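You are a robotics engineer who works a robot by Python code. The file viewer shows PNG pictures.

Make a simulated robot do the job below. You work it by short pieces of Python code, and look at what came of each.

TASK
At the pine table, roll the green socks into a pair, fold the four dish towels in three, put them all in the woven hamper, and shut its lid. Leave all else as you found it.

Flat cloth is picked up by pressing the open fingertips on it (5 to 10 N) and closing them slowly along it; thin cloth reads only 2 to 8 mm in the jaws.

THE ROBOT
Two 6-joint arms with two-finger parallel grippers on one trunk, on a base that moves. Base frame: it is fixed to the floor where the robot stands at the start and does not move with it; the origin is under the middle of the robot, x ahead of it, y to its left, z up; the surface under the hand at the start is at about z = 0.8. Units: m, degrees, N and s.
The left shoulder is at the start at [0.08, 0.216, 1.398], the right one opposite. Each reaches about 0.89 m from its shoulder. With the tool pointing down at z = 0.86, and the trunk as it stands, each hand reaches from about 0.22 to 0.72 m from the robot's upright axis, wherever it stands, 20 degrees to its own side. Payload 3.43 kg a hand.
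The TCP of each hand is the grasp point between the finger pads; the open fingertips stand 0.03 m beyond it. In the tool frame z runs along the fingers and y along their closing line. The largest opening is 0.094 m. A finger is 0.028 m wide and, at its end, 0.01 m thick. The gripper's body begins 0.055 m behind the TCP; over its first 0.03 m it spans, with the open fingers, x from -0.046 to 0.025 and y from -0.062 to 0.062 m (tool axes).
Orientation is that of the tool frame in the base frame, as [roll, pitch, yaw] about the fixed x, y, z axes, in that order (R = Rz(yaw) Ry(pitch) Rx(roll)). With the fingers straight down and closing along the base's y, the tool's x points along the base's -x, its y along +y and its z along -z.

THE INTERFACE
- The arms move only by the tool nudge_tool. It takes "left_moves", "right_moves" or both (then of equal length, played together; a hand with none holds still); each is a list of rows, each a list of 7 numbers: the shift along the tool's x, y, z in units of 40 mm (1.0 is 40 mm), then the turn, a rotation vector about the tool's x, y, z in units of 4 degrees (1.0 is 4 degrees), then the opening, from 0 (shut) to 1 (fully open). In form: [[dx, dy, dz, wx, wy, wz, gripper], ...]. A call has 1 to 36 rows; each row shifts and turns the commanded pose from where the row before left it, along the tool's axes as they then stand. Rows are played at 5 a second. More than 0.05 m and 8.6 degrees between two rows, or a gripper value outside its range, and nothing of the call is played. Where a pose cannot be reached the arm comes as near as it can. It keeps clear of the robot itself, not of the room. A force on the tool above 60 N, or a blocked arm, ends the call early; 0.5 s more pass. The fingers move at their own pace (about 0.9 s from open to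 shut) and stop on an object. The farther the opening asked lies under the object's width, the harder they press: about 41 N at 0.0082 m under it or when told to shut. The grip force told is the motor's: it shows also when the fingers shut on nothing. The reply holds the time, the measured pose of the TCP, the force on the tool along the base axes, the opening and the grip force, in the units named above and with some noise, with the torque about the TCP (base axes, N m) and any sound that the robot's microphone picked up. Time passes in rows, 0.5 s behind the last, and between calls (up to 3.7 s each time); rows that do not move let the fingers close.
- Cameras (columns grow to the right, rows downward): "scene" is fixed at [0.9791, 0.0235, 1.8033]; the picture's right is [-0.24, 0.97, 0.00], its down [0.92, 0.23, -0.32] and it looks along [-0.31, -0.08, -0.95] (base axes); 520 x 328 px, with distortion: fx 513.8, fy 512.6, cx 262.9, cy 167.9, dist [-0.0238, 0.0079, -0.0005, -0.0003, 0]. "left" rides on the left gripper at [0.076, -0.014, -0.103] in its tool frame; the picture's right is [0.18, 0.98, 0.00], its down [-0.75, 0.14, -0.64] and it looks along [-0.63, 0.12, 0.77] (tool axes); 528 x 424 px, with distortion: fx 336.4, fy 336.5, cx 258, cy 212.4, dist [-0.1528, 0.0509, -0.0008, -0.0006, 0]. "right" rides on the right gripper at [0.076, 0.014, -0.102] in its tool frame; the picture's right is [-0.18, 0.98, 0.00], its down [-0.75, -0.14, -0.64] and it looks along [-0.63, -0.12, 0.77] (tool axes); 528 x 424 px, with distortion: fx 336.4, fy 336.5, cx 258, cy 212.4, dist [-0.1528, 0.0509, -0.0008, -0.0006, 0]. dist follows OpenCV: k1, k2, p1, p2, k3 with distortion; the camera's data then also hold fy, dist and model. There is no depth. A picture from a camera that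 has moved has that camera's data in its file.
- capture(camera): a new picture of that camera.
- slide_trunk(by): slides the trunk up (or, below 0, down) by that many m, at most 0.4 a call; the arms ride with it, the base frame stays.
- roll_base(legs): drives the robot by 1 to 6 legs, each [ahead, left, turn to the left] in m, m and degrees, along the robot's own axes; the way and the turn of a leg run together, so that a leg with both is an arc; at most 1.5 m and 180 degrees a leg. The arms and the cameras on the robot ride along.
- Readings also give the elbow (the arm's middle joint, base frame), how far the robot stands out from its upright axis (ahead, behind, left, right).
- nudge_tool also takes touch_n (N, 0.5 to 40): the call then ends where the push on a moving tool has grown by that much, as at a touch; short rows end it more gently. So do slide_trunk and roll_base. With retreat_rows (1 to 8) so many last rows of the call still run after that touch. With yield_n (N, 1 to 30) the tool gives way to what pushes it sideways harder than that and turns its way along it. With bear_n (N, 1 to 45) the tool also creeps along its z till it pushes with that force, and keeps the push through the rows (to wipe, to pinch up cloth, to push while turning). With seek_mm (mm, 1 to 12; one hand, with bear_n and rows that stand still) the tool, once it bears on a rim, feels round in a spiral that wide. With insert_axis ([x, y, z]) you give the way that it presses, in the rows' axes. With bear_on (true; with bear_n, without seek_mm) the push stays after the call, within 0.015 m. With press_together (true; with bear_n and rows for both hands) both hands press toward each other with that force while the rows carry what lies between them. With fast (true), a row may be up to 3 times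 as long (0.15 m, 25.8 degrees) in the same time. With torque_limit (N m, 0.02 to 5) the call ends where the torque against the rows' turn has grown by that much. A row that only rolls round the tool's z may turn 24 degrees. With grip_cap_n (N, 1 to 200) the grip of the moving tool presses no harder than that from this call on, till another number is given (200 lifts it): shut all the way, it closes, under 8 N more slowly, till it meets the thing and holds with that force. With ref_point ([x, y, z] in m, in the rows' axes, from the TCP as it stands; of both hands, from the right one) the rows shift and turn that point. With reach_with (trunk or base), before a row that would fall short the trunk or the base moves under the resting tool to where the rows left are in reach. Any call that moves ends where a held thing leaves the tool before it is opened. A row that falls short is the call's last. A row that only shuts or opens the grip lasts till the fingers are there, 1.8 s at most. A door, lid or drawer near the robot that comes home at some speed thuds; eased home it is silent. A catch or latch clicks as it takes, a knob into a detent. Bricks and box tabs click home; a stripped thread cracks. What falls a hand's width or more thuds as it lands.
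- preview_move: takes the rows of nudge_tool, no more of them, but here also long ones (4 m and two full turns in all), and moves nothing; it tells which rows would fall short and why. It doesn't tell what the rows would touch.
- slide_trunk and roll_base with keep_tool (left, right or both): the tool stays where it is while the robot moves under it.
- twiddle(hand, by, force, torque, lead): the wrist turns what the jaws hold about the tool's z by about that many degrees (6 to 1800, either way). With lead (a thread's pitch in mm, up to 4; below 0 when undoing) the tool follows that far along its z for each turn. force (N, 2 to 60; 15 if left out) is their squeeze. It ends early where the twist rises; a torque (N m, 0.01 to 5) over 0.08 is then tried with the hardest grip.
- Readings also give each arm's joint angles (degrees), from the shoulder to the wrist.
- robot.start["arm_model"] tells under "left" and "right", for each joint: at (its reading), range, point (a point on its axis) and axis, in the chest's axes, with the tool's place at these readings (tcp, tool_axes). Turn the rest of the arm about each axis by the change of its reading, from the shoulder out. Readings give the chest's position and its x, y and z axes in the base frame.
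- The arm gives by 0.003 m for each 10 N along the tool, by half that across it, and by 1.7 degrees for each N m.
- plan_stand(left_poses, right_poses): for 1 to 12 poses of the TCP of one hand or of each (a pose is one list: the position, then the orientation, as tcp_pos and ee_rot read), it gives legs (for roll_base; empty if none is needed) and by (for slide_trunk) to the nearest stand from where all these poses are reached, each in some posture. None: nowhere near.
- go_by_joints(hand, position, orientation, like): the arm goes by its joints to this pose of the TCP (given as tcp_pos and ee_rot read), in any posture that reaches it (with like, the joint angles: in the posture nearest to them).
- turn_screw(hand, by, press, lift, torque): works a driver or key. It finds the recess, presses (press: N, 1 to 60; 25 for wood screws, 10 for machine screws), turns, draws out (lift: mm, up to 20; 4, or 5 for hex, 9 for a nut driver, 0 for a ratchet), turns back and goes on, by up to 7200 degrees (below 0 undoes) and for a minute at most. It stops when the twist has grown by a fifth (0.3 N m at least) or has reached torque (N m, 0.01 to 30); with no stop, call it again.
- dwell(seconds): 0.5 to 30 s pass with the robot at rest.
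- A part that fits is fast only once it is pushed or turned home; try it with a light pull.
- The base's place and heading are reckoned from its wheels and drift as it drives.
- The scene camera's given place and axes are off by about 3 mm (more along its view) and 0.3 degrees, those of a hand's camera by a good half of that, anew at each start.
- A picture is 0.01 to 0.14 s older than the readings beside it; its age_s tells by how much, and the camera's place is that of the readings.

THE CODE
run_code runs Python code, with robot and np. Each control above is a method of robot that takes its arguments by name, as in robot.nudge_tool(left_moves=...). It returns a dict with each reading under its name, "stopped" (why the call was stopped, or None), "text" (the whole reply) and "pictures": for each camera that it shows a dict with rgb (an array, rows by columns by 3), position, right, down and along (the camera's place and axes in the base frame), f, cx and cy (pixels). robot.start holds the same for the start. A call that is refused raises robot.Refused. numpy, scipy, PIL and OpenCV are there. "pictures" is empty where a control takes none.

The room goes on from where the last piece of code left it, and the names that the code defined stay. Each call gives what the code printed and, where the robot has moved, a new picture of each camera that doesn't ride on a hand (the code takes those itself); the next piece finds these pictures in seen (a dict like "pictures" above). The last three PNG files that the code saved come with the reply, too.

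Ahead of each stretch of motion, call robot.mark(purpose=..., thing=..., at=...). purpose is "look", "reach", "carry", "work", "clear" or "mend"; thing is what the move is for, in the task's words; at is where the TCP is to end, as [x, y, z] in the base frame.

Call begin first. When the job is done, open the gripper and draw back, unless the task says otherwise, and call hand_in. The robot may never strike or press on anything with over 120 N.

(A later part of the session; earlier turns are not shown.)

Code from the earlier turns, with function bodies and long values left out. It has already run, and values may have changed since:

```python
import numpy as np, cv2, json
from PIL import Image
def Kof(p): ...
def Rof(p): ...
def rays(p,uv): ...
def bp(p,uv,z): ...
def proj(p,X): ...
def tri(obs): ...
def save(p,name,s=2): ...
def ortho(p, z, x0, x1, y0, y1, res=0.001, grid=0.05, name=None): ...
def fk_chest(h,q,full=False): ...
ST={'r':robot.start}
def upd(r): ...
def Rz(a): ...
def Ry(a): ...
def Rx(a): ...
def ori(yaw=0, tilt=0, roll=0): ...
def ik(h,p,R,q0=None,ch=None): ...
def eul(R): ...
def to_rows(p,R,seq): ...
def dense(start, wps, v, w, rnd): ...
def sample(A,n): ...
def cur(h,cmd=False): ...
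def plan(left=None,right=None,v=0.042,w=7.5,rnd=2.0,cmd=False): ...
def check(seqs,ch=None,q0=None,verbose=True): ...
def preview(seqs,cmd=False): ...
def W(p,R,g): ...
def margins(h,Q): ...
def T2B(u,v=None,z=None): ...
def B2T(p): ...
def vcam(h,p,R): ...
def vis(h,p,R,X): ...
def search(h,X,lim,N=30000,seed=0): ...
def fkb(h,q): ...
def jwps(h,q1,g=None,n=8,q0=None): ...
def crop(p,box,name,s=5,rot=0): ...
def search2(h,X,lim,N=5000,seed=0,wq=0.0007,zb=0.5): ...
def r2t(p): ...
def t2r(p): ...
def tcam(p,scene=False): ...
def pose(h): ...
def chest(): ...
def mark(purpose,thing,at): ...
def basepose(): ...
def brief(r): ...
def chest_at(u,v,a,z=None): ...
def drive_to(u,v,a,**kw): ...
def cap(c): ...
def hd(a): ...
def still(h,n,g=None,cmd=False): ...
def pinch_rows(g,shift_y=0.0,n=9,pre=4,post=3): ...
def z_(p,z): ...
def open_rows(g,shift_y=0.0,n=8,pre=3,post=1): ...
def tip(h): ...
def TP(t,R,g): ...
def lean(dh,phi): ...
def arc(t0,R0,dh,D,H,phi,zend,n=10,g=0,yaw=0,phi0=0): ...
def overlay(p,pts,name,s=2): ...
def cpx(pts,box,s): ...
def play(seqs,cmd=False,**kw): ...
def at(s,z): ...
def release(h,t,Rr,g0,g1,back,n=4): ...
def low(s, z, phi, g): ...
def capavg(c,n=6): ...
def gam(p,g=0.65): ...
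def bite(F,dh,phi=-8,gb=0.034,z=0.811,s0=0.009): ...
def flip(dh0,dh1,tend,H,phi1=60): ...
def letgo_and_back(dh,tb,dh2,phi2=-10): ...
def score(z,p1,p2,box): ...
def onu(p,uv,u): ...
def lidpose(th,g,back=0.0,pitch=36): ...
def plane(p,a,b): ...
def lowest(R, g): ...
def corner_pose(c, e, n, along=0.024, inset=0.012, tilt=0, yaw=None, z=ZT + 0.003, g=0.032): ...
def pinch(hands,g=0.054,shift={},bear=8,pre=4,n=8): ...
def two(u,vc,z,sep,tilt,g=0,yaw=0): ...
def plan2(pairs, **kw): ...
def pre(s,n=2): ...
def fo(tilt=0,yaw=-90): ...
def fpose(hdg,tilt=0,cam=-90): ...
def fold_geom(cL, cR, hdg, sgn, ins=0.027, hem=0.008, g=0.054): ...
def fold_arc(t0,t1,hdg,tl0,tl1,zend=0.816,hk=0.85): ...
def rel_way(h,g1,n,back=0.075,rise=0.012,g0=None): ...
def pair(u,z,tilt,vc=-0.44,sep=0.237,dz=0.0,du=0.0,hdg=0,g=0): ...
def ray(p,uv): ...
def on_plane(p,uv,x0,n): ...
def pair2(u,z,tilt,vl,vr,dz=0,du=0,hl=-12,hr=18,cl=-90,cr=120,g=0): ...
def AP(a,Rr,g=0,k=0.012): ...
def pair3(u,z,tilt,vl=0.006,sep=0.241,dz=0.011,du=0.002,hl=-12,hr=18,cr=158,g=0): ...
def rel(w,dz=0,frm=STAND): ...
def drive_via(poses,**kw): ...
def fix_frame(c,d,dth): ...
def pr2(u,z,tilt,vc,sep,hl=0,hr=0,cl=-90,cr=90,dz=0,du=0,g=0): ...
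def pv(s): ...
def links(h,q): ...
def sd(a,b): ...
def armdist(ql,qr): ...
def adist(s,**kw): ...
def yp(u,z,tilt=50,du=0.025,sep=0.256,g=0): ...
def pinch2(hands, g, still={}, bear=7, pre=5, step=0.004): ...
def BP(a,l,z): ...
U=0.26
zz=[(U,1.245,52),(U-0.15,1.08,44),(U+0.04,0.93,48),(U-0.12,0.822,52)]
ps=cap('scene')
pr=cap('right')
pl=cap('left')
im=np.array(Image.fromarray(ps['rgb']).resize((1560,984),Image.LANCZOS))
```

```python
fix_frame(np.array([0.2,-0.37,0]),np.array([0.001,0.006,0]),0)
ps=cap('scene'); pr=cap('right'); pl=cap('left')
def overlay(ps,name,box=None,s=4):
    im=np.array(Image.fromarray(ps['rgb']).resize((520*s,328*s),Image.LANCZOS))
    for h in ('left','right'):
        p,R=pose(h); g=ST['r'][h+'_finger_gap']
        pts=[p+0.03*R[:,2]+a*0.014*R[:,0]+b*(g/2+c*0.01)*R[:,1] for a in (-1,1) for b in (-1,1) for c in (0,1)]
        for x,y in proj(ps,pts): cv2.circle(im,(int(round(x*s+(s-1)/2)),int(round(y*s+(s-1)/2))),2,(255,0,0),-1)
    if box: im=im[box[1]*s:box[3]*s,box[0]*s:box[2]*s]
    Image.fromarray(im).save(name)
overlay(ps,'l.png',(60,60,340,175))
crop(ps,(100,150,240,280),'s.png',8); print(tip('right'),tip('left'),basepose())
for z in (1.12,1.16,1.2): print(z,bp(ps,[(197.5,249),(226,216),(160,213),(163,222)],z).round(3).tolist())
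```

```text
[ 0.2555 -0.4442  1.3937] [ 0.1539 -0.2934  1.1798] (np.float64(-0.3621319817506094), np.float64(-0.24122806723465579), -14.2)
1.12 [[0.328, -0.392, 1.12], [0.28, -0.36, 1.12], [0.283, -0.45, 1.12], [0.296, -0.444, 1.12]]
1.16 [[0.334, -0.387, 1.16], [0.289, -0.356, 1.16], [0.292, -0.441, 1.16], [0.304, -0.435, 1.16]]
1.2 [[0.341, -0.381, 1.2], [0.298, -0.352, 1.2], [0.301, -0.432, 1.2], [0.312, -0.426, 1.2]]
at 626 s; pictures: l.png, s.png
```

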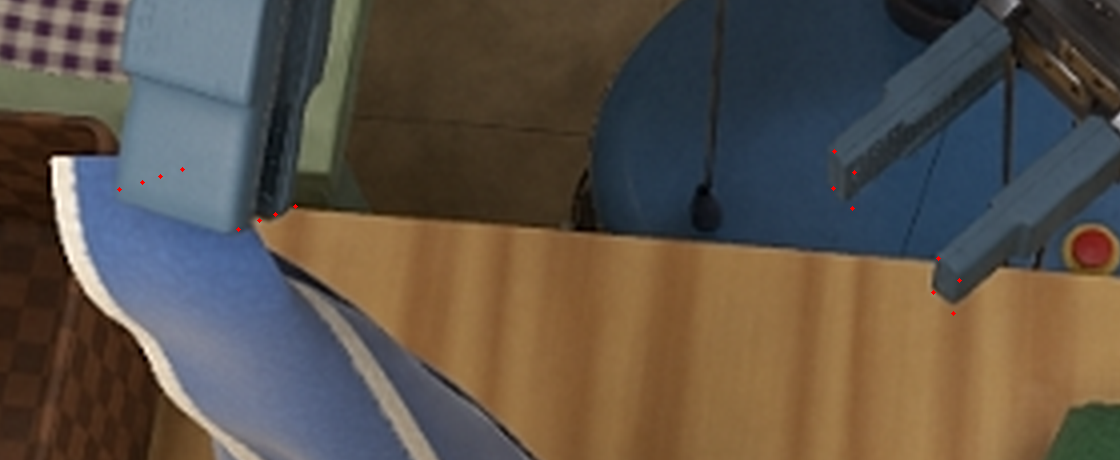

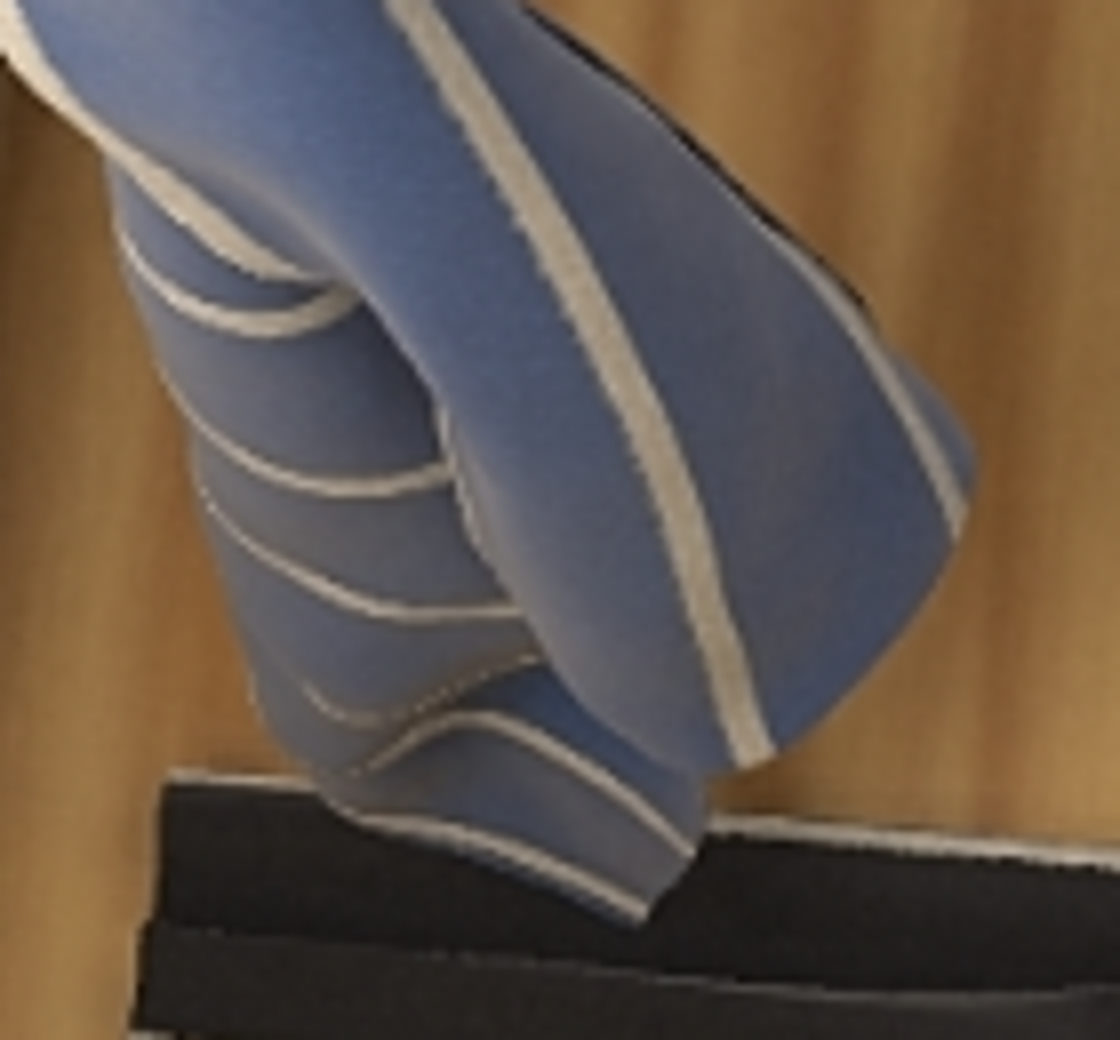

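```python
T=np.array([0.355,-0.41,1.375])
wr=TP(T,fpose(-28,32,5),0); wl=TP([0.215,-0.375,1.115],ori(-30,90),0.45)
s=plan(left=[wl],right=[wr],v=0.018,w=5.5); check(s); print(adist(s)); print(pv(s))
```

```text
left 20 rows; worst err 0.0000 at 1 qmin [-26. -20.   0.  99. -72. -27. -61.] qmax [ -5.  -6.   0. 122.  64.  -6.  72.] end [-26.  -6.   0.  99. -72. -10.  72.]
right 20 rows; worst err 0.0000 at 19 qmin [ -27.   42.    0.   69.  -28. -109.  -79.] qmax [ -25.   65.    0.  116.  -21. -107.   23.] end [ -26.   65.    0.   69.  -21. -108.   23.]
[0.261, 0.258, 0.255, 0.252, 0.249, 0.247, 0.245, 0.244, 0.244, 0.245, 0.247, 0.25, 0.254, 0.259, 0.265, 0.272, 0.279, 0.287, 0.293, 0.295]
every row is in reach
at 626 s; pictures: scene
```

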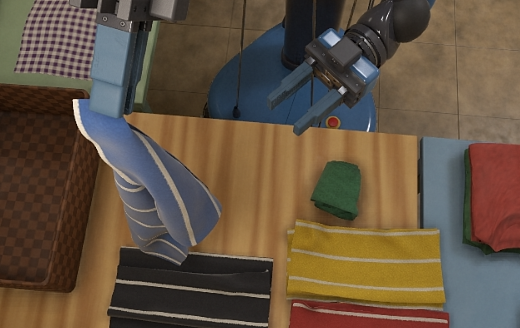

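```python
wl=TP([0.215,-0.375,1.135],ori(-32,76),0.45)
s=plan(left=[wl],right=[wr],v=0.018,w=5.5); check(s); print(min(adist(s)))
mark('reach','blue dish towel: second corner',wl[0])
r=play(s)
r=upd(robot.dwell(seconds=1.5))
ps=cap('scene'); pl=cap('left'); pr=cap('right')
save(ps,'s.png',2); save(pl,'l.png',2); save(pr,'r.png',1)
```

```text
left 20 rows; worst err 0.0000 at 18 qmin [-24. -20.   0. 111. -12. -32. -61.] qmax [ -5.  -4.   0. 122.  64. -23.  12.] end [-24.  -4.   0. 111. -12. -32.  12.]
right 20 rows; worst err 0.0000 at 19 qmin [ -27.   42.    0.   69.  -28. -109.  -79.] qmax [ -25.   65.    0.  116.  -21. -107.   23.] end [ -26.   65.    0.   69.  -21. -108.   23.]
0.226
t 631.2 stopped: None
  left [ 0.1914 -0.3595  1.1416] z [ 0.82 -0.52 -0.24] y [ 0.53  0.85 -0.  ] F [ 2.1 -3.3 -1. ] gap 0.0409 gf 0.0 q [-24, -4, 0, 111, -12, -31, 12]
  right [ 0.3421 -0.4012  1.3996] z [ 0.47 -0.25 -0.85] y [ 0.4   0.92 -0.04] F [ 0.8 -0.6 -2.8] gap 0.002 gf 40.9 q [-26, 65, 0, 69, -21, -107, 24]
  base [ -0.362  -0.241 -14.2  ] chest z 1.4983
  | stops so far: 1
at 635 s; pictures: scene, s.png, l.png, r.png
```

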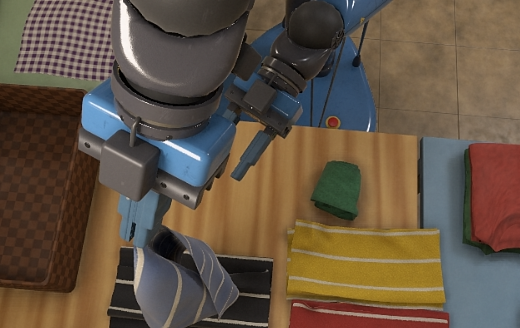

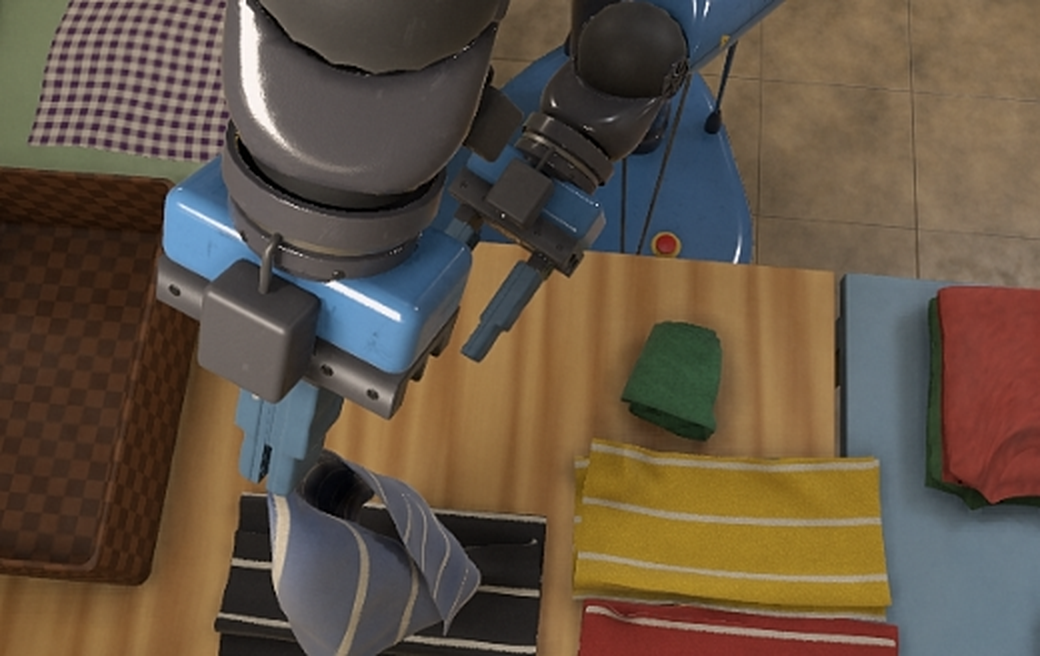

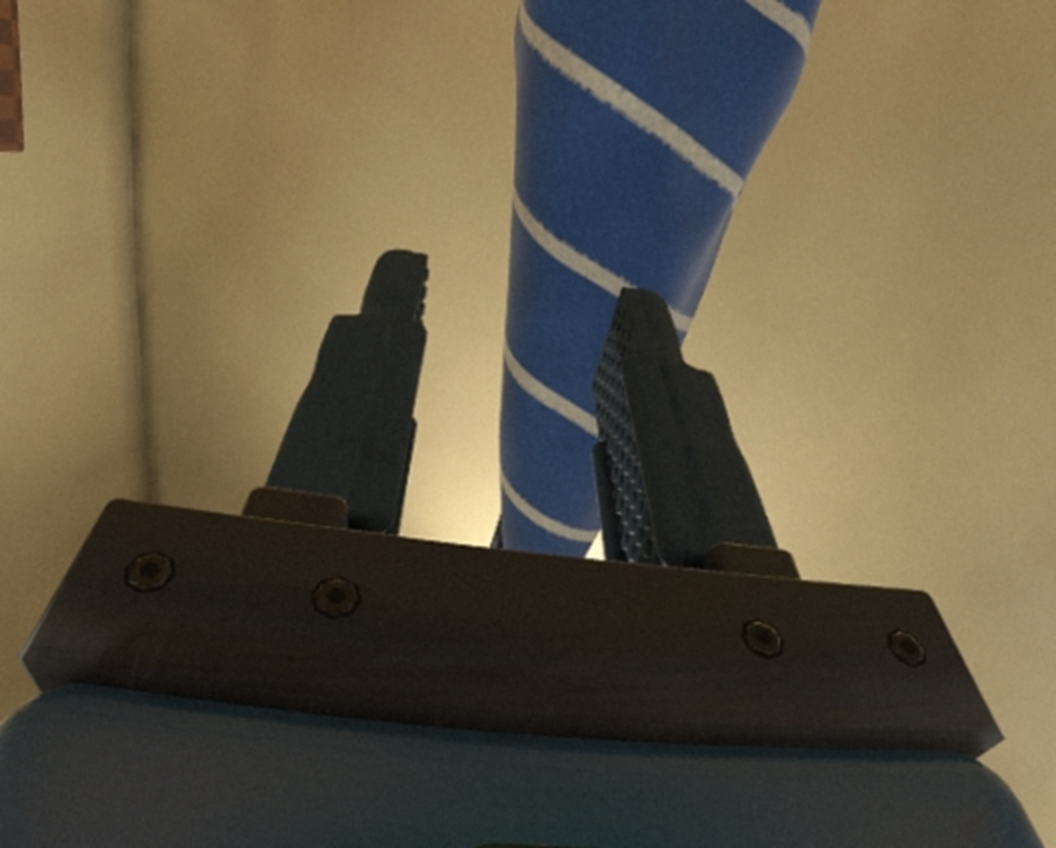

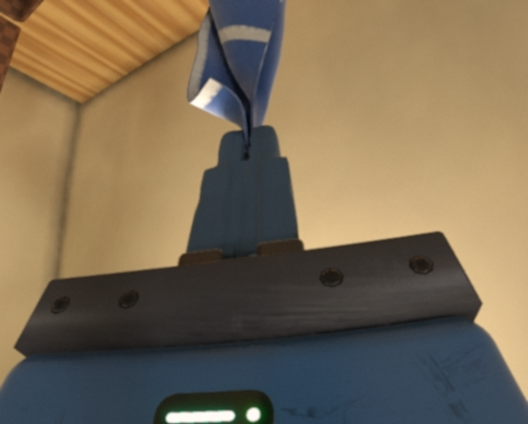

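```python
wr=TP([0.345,-0.37,1.38],fpose(-30,34,-52),0)
s=plan(right=[wr],v=0.018,w=5); check(s); print(min(adist(s)))
mark('reach','blue dish towel: second corner',wr[0])
r=play(s)
r=upd(robot.dwell(seconds=1.5))
ps=cap('scene'); pl=cap('left'); pr=cap('right')
save(ps,'s.png',2); save(pl,'l.png',2); save(pr,'r.png',1)
```

```text
right 14 rows; worst err 0.0000 at 13 qmin [ -31.   65.    0.   69.  -25. -108.   25.] qmax [ -26.   65.    0.   70.  -21. -107.   85.] end [ -31.   65.    0.   70.  -25. -108.   85.]
0.224
t 637.9 stopped: None
  left [ 0.1913 -0.3594  1.1418] z [ 0.82 -0.52 -0.24] y [ 0.53  0.85 -0.  ] F [ 2.1 -3.4 -0.9] gap 0.0409 gf 0.0 q [-24, -4, 0, 111, -12, -31, 12]
  right [ 0.3301 -0.3612  1.4054] z [ 0.48 -0.28 -0.83] y [0.87 0.21 0.44] F [ 0.8 -1.6 -1.6] gap 0.002 gf 40.9 q [-31, 65, 0, 70, -25, -108, 84]
  base [ -0.362  -0.241 -14.2  ] chest z 1.4983
  | stops so far: 1
at 640 s; pictures: scene, s.png, l.png, r.png
```

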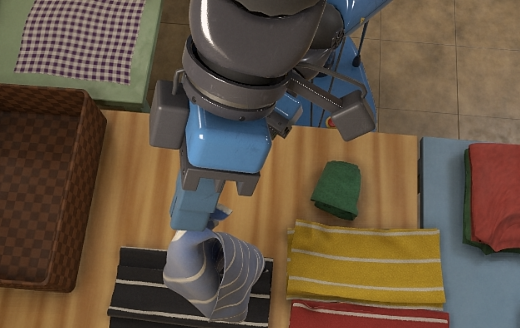

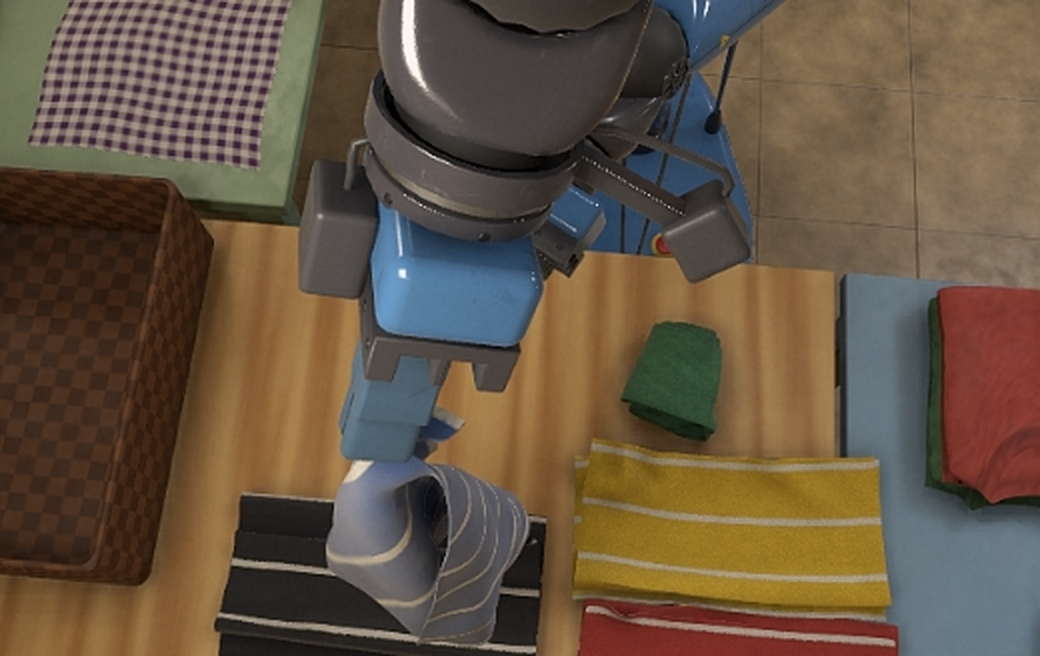

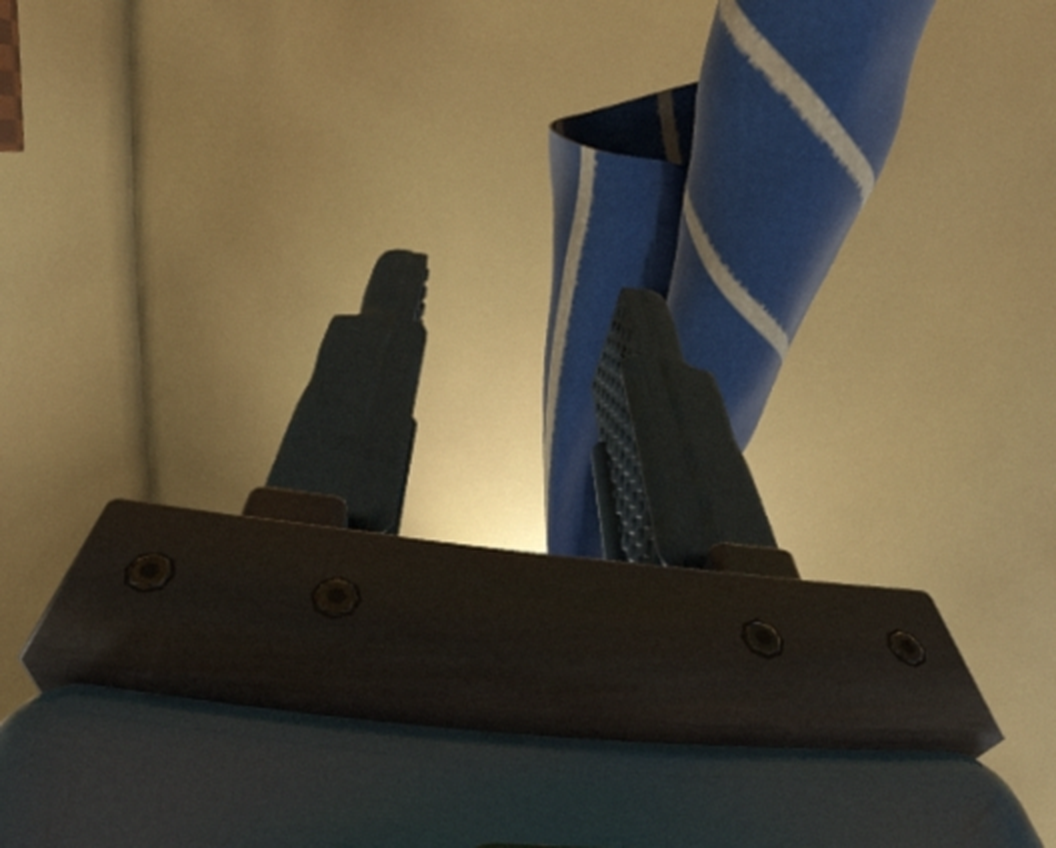

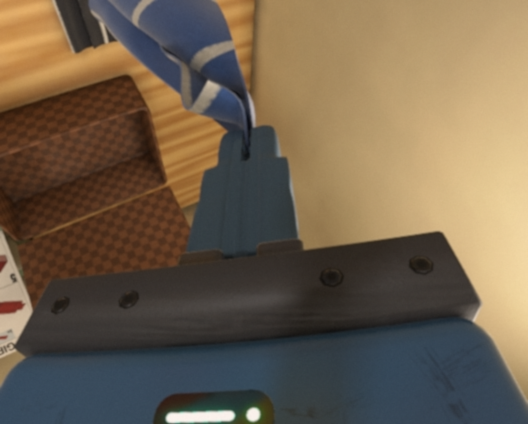

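```python
ps=cap('scene'); pl=cap('left'); pr=cap('right')
crop(ps,(150,180,290,328),'s.png',7); crop(pr,(70,0,290,170),'r.png',5); crop(pl,(250,0,480,200),'l.png',4)
print(tri([(ps,(165,277)),(pl,(276,66))]))
print(tri([(ps,(200,303)),(pl,(332,46))]))
for z in (1.11,1.12,1.13,1.14): print(z,bp(pl,[(276,66),(294,74),(342,82)],z).round(3).tolist())
```

```text
(array([ 0.3635, -0.4401,  1.0982]), [0.006088381464650385, 0.0060883814646505606])
(array([ 0.3909, -0.3978,  1.0719]), [0.012013184275029965, 0.01201318427502993])
1.11 [[0.78, -0.651, 1.11], [0.558, -0.512, 1.11], [0.708, -0.481, 1.11]]
1.12 [[1.177, -0.847, 1.12], [0.829, -0.627, 1.12], [1.065, -0.579, 1.12]]
1.13 [[1.575, -1.042, 1.13], [1.1, -0.743, 1.13], [1.422, -0.676, 1.13]]
1.14 [[1.972, -1.237, 1.14], [1.371, -0.858, 1.14], [1.779, -0.774, 1.14]]
at 640 s; pictures: s.png, r.png, l.png
```

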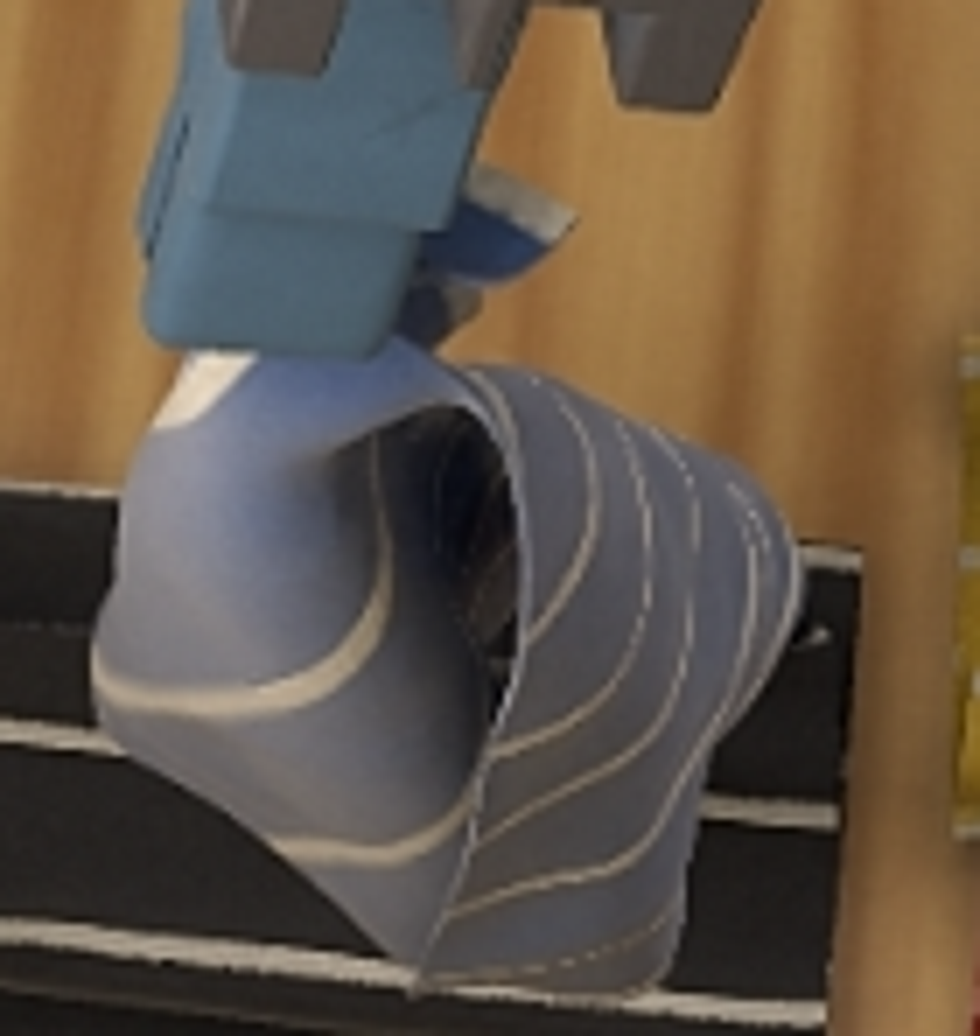

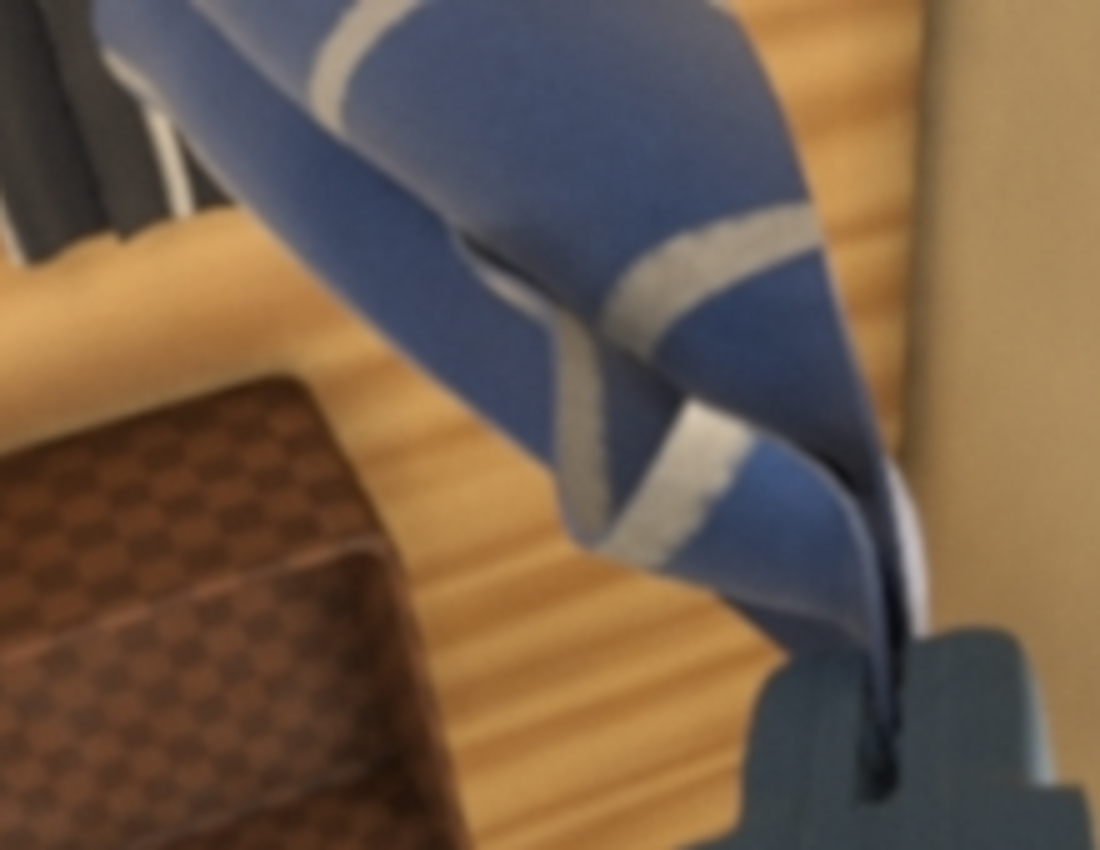

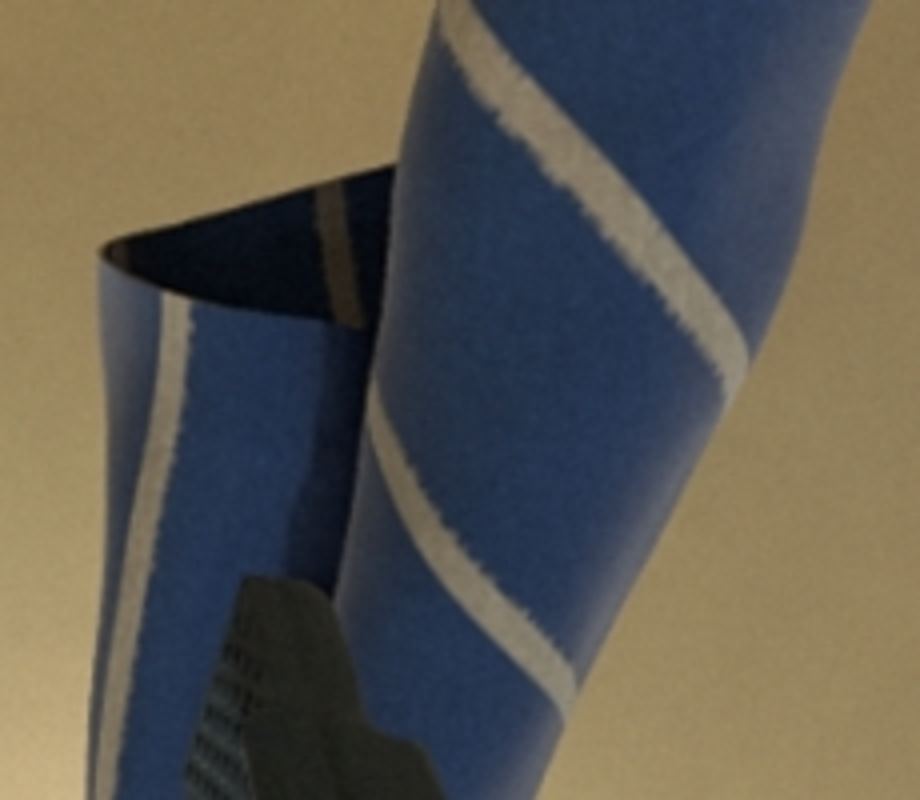

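```python
tR=tip('right'); d=np.array([-0.01,0.07,0.02])
wr=TP(tR+d,fpose(-30,37,-52),0)
Pe=np.array([0.350,-0.392,1.095])+d; E=40; g=0.046; hh=-18
R=fpose(hh,90+E,90); nup=R[:,1]*np.sign(R[2,1])
wf=TP(Pe+0.022*R[:,2]+(g/2-0.005)*nup,R,g/0.094); w1=TP(Pe-0.035*R[:,2]+(g/2-0.005)*nup,R,g/0.094)
for mid in [None,TP([0.25,-0.35,1.11],fpose(-45,100,45),0.45),TP([0.25,-0.33,1.11],fpose(-10,100,45),0.45)]:
    s=plan(left=([mid] if mid else [])+[w1],right=[wr],v=0.02,w=6); o=check(s); print(o['left'][0][:,4:].round().T); print(min(adist(s)),pv(s)[:200])
print(ik('left',wf[0],wf[1],o['left'][0][-1]))
```

```text
left 19 rows; worst err 0.0583 at 18 qmin [ -23.   -5.    0.   39.  -10.  -70. -116.] qmax [ -5.  20.   0. 111. 164.  -8.  12.] end [ -5.  20.   0.  39. 164. -70. -85.]
right 19 rows; worst err 0.0000 at 13 qmin [ -38.   65.    0.   67.  -31. -108.   84.] qmax [ -31.   67.    0.   70.  -25. -108.   89.] end [ -38.   67.    0.   67.  -31. -108.   89.]
[[ -10.   -6.    2.   15.   42.   90.  126.  143.  153.  160.  164.  164.  164.  164.  164.  164.  164.  164.  164.]
 [ -29.  -25.  -19.  -13.   -9.   -8.  -11.  -16.  -22.  -28.  -34.  -39.  -45.  -50.  -55.  -60.  -65.  -69.  -70.]
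 [  12.   11.    8.   -1.  -23.  -65.  -97. -109. -114. -116. -115. -111. -106. -102.  -98.  -93.  -89.  -86.  -85.]]
0.23 left hand would fall short: row 12, 13, 14, 15, 16, 17 (row 12: joint 4 at its end (1 is at the shoulder); short by 0.003 m and 3.0 degrees; another posture of the arm reaches the last pose; with reac
left 19 rows; worst err 0.0583 at 18 qmin [ -23.   -5.    0.   39.  -10.  -70. -100.] qmax [ -5.  20.   0. 111. 164. -16.  11.] end [ -5.  20.   0.  39. 164. -70. -85.]
right 19 rows; worst err 0.0000 at 13 qmin [ -38.   65.    0.   67.  -31. -108.   84.] qmax [ -31.   67.    0.   70.  -25. -108.   89.] end [ -38.   67.    0.   67.  -31. -108.   89.]
[[ -10.   -3.    9.   24.   44.   68.   89.  106.  119.  131.  143.  153.  161.  164.  164.  164.  164.  164.  164.]
 [ -30.  -26.  -22.  -18.  -16.  -16.  -17.  -20.  -24.  -28.  -33.  -38.  -43.  -49.  -55.  -60.  -65.  -68.  -70.]
 [  11.    9.    3.   -7.  -22.  -40.  -57.  -68.  -76.  -83.  -91.  -97. -100.  -99.  -95.  -92.  -89.  -86.  -85.]]
0.229 left hand would fall short: row 15, 16, 17, 18 (row 15: joint 4 at its end (1 is at the shoulder); short by 0.005 m and 5.0 degrees; another posture of the arm reaches the last pose; with reach_with t
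left 21 rows; worst err 0.1367 at 20 qmin [ -28.   -5.    0.   83. -122.  -35.   14.] qmax [-13.   1.   0. 111. -13.  -6. 172.] end [-13.   1.   0.  93. -86.  -6. 172.]
right 21 rows; worst err 0.0000 at 14 qmin [ -38.   65.    0.   67.  -31. -108.   84.] qmax [ -31.   67.    0.   70.  -25. -108.   89.] end [ -38.   67.    0.   67.  -31. -108.   89.]
[[ -13.  -18.  -28.  -43.  -63.  -82.  -96. -106. -111. -115. -122. -122. -119. -115. -111. -107. -103.  -98.  -92.  -88.  -86.]
 [ -30.  -26.  -21.  -18.  -16.  -18.  -21.  -25.  -30.  -34.  -35.  -34.  -33.  -31.  -28.  -25.  -21.  -17.  -12.   -7.   -6.]
 [  14.   22.   36.   56.   80.  104.  123.  137.  148.  157.  168.  172.  172.  172.  172.  172.  172.  172.  172.  172.  172.]]
0.228 left hand would fall short: row 12, 13, 14, 15, 16, 17, 18, 19, 20 (row 12: joint 6 at its end (1 is at the shoulder); short by 0.005 m and 3.0 degrees; another posture of the arm reaches the last pos
(array([-12.4597,   7.162 ,   0.    ,  89.7163, -85.9749,  -4.9138, 172.    ]), np.float64(0.12624578003126594))
at 640 s; pictures: scene
```

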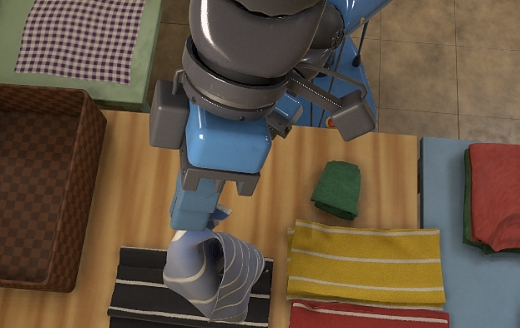

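```python
relP=np.array([0.350,-0.392,1.095])-tR
res=[]
for u in (0.28,0.31,0.34):
 for v in (-0.24,-0.30):
  for z in (1.42,1.46):
   for tl in (40,46):
    T=np.array([u,v,z]); wr=TP(T,fpose(-24,tl,-80),0); qr,er=ik('right',wr[0],wr[1])
    if er>5e-4 or qr[5]<-113: continue
    Pe=T+Rz(-22)@relP; R=fpose(-46,125,90); nup=R[:,1]*np.sign(R[2,1]); o=[]
    for a in (-0.06,0.022):
        w=TP(Pe+a*R[:,2]+0.018*nup,R,0.5); ql,el=ik('left',w[0],w[1],np.array([-10,10,0,70,130,-60,-60.])); o.append((round(el,3),ql.round().astype(int).tolist(),round(armdist(ql,qr)[0],2)))
    print(T,tl,qr.round().astype(int).tolist(),o)
```

```text
[ 0.28 -0.24  1.42] 40 [-46, 64, 0, 79, -35, -113, 113] [(np.float64(0.0), [9, 3, 0, 64, 145, -70, -50], np.float64(0.29)), (np.float64(0.0), [3, 9, 0, 66, 148, -60, -51], np.float64(0.27))]
[ 0.28 -0.24  1.42] 46 [-47, 60, 0, 83, -39, -109, 112] [(np.float64(0.0), [9, 3, 0, 64, 145, -70, -50], np.float64(0.28)), (np.float64(0.0), [3, 9, 0, 66, 148, -60, -51], np.float64(0.26))]
[ 0.28 -0.24  1.46] 46 [-47, 65, 0, 81, -40, -111, 110] [(np.float64(0.0), [9, 0, 0, 75, 143, -63, -45], np.float64(0.29)), (np.float64(0.0), [3, 6, 0, 77, 144, -53, -45], np.float64(0.27))]
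[ 0.28 -0.3   1.42] 46 [-42, 57, 0, 91, -37, -111, 106] [(np.float64(0.0), [-1, 5, 0, 61, 152, -66, -59], np.float64(0.3)), (np.float64(0.0), [-5, 12, 0, 62, 154, -57, -60], np.float64(0.28))]
[ 0.31 -0.24  1.42] 40 [-44, 67, 0, 71, -33, -108, 115] [(np.float64(0.0), [10, 9, 0, 57, 145, -71, -51], np.float64(0.29)), (np.float64(0.0), [4, 14, 0, 58, 148, -62, -51], np.float64(0.28))]
[ 0.31 -0.24  1.42] 46 [-46, 63, 0, 75, -38, -104, 114] [(np.float64(0.0), [10, 9, 0, 57, 145, -71, -51], np.float64(0.28)), (np.float64(0.0), [4, 14, 0, 58, 148, -62, -51], np.float64(0.26))]
[ 0.31 -0.24  1.46] 40 [-44, 72, 0, 68, -33, -110, 114] [(np.float64(0.0), [10, 5, 0, 69, 143, -64, -45], np.float64(0.3)), (np.float64(0.0), [4, 12, 0, 70, 145, -55, -46], np.float64(0.29))]
[ 0.31 -0.24  1.46] 46 [-46, 68, 0, 73, -38, -106, 112] [(np.float64(0.0), [10, 5, 0, 69, 143, -64, -45], np.float64(0.29)), (np.float64(0.0), [4, 12, 0, 70, 145, -55, -46], np.float64(0.28))]
[ 0.31 -0.3   1.42] 40 [-39, 63, 0, 80, -31, -111, 109] [(np.float64(0.0), [1, 11, 0, 54, 152, -68, -58], np.float64(0.31)), (np.float64(0.0), [-4, 17, 0, 54, 154, -60, -60], np.float64(0.29))]
[ 0.31 -0.3   1.42] 46 [-40, 60, 0, 84, -35, -107, 108] [(np.float64(0.0), [1, 11, 0, 54, 152, -68, -58], np.float64(0.3)), (np.float64(0.0), [-4, 17, 0, 54, 154, -60, -60], np.float64(0.27))]
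[ 0.31 -0.3   1.46] 40 [-39, 68, 0, 77, -31, -113, 107] [(np.float64(0.0), [1, 7, 0, 67, 149, -59, -53], np.float64(0.32)), (np.float64(0.0), [-4, 14, 0, 66, 151, -52, -54], np.float64(0.3))]
[ 0.31 -0.3   1.46] 46 [-40, 65, 0, 82, -36, -109, 106] [(np.float64(0.0), [1, 7, 0, 67, 149, -59, -53], np.float64(0.31)), (np.float64(0.0), [-4, 14, 0, 66, 151, -52, -54], np.float64(0.29))]
[ 0.34 -0.24  1.42] 40 [-43, 71, 0, 61, -31, -103, 117] [(np.float64(0.0), [10, 15, 0, 48, 145, -74, -52], np.float64(0.29)), (np.float64(0.0), [4, 21, 0, 49, 148, -65, -53], np.float64(0.28))]
[ 0.34 -0.24  1.42] 46 [-44, 67, 0, 66, -36, -100, 116] [(np.float64(0.0), [10, 15, 0, 48, 145, -74, -52], np.float64(0.28)), (np.float64(0.0), [4, 21, 0, 49, 148, -65, -53], np.float64(0.26))]
[ 0.34 -0.24  1.46] 40 [-43, 76, 0, 58, -32, -104, 116] [(np.float64(0.0), [10, 10, 0, 62, 143, -66, -46], np.float64(0.31)), (np.float64(0.0), [4, 17, 0, 62, 145, -57, -46], np.float64(0.29))]
[ 0.34 -0.24  1.46] 46 [-44, 72, 0, 64, -36, -102, 115] [(np.float64(0.0), [10, 10, 0, 62, 143, -66, -46], np.float64(0.29)), (np.float64(0.0), [4, 17, 0, 62, 145, -57, -46], np.float64(0.28))]
[ 0.34 -0.3   1.42] 40 [-38, 67, 0, 71, -29, -106, 111] [(np.float64(0.0), [2, 17, 0, 45, 152, -71, -59], np.float64(0.31)), (np.float64(0.0), [-3, 24, 0, 43, 154, -64, -60], np.float64(0.28))]
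[ 0.34 -0.3   1.42] 46 [-39, 63, 0, 76, -33, -102, 110] [(np.float64(0.0), [2, 17, 0, 45, 152, -71, -59], np.float64(0.29)), (np.float64(0.0), [-3, 24, 0, 43, 154, -64, -60], np.float64(0.27))]
[ 0.34 -0.3   1.46] 40 [-38, 72, 0, 68, -30, -108, 110] [(np.float64(0.0), [2, 12, 0, 60, 149, -61, -53], np.float64(0.32)), (np.float64(0.0), [-3, 20, 0, 58, 151, -55, -55], np.float64(0.3))]
[ 0.34 -0.3   1.46] 46 [-39, 68, 0, 73, -34, -104, 109] [(np.float64(0.0), [2, 12, 0, 60, 149, -61, -53], np.float64(0.31)), (np.float64(0.0), [-3, 20, 0, 58, 151, -55, -55], np.float64(0.29))]
at 640 s; pictures: none, as the robot has not moved
```

```python
T=np.array([0.32,-0.29,1.44]); wr=TP(T,fpose(-24,40,-80),0)
Pe=T+Rz(-22)@relP; R=fpose(-46,125,90); nup=R[:,1]*np.sign(R[2,1])
w1=TP(Pe-0.07*R[:,2]+0.015*nup,R,0.5)
s=plan(left=[TP([0.235,-0.32,1.13],fpose(-52,98,40),0.48),w1],right=[wr],v=0.02,w=6.5); o=check(s); print(o['left'][0][:,4:].round().T); print(min(adist(s)),Pe)
mark('reach','blue dish towel: second corner',w1[0])
r=play(s)
r=upd(robot.dwell(seconds=1.5))
ps=cap('scene'); plA=cap('left'); pr=cap('right')
save(ps,'s.png',2); save(plA,'l.png',2); save(pr,'r.png',1); print(proj(plA,[Pe]))
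```

```text
left 18 rows; worst err 0.0000 at 4 qmin [-23.  -6.   0.  58.  -9. -66. -62.] qmax [  4.  10.   0. 111. 149. -23.  10.] end [  3.  10.   0.  58. 149. -66. -55.]
right 18 rows; worst err 0.0000 at 15 qmin [ -39.   65.    0.   70.  -31. -110.   84.] qmax [ -31.   67.    0.   74.  -25. -108.  110.] end [ -39.   67.    0.   74.  -31. -110.  110.]
[[ -9.   2.  20.  40.  59.  75.  88.  99. 107. 113. 120. 125. 131. 136. 140. 145. 148. 149.]
 [-30. -27. -24. -23. -24. -27. -31. -36. -40. -43. -46. -50. -53. -57. -60. -63. -65. -66.]
 [ 10.   4.  -8. -22. -36. -46. -54. -59. -61. -62. -62. -62. -62. -60. -59. -57. -56. -55.]]
0.23 [ 0.3166 -0.3128  1.1547]
t 644.0 stopped: None
  left [ 0.2538 -0.2469  1.1105] z [ 0.57 -0.59  0.57] y [ 0.4  -0.41 -0.82] F [ 3.6 -3.9 -4.3] gap 0.047 gf 0.1 q [3, 9, 0, 59, 149, -66, -55]
  right [ 0.3024 -0.282   1.4623] z [ 0.59 -0.26 -0.76] y [ 0.76 -0.15  0.63] F [ 1.  1. -3.] gap 0.002 gf 41.2 q [-39, 67, 0, 74, -31, -110, 110]
  base [ -0.362  -0.241 -14.2  ] chest z 1.4983
  | stops so far: 1
[[283.6743 101.8602]]
at 646 s; pictures: scene, s.png, l.png, r.png
```

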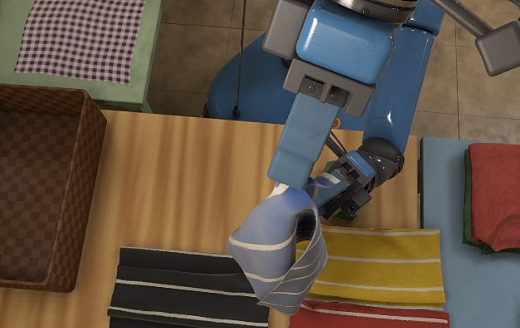

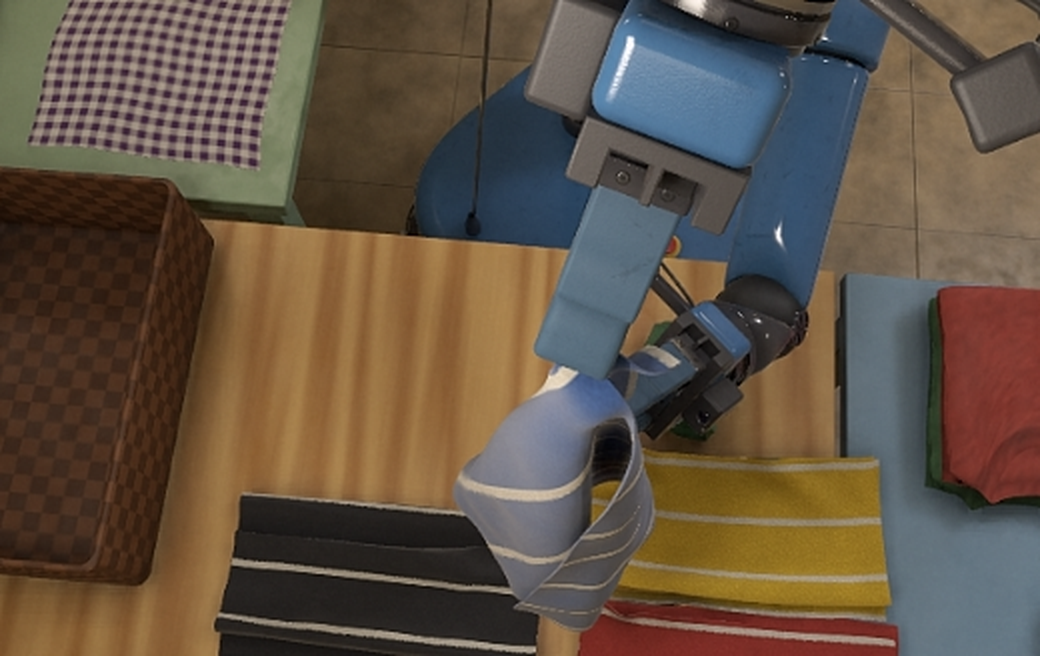

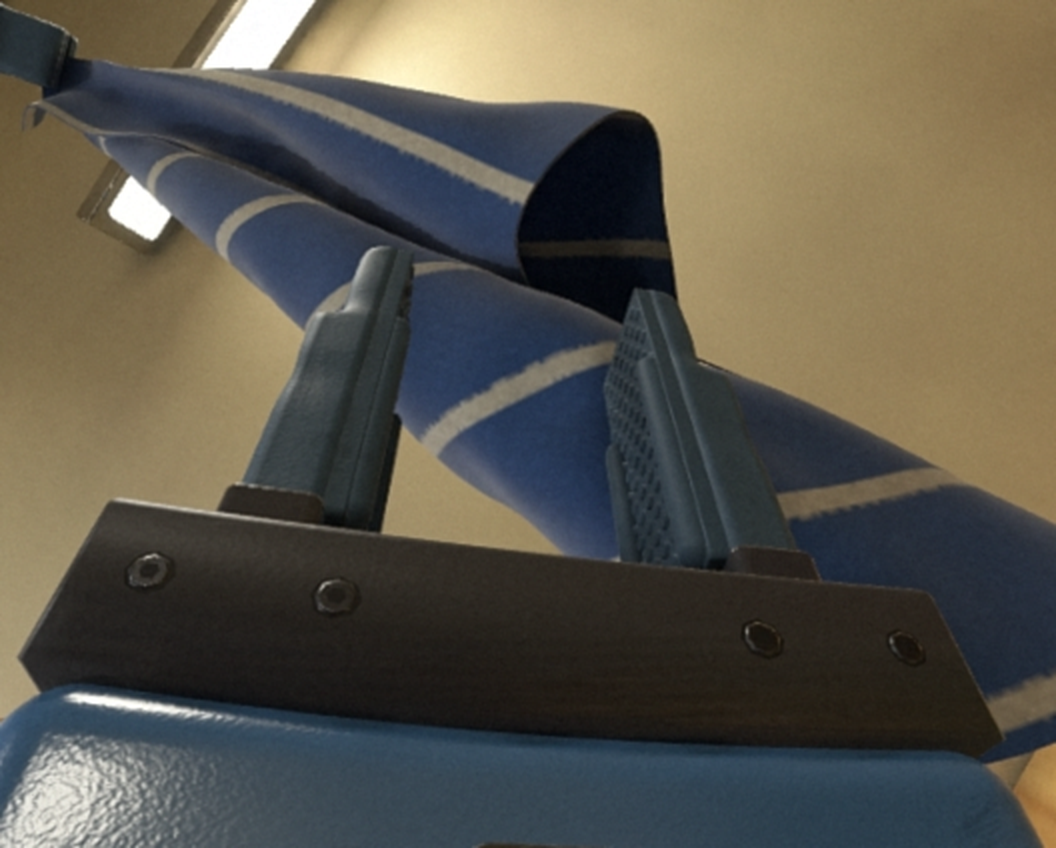

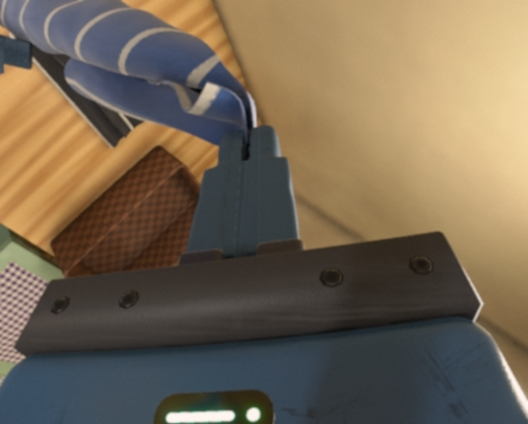

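```python
ps=cap('scene'); plA=cap('left'); pr=cap('right')
crop(pr,(0,0,200,150),'r.png',6); crop(plA,(200,30,400,200),'l.png',5)
print('s2',tri([(pr,(70,80)),(plA,(263.5,98))]))
print('s3',tri([(ps,(246,276)),(plA,(333,125))]))
print('fold',tri([(ps,(228,243)),(plA,(312,57))]))
```

```text
s2 (array([ 0.2958, -0.3032,  1.1573]), [0.002058575251567678, 0.0020585752515677328])
s3 (array([ 0.3577, -0.3266,  1.1313]), [0.002910812800493345, 0.002910812800493213])
fold (array([ 0.3219, -0.3508,  1.1572]), [0.0014161932392599255, 0.0014161932392598863])
at 646 s; pictures: r.png, l.png
```

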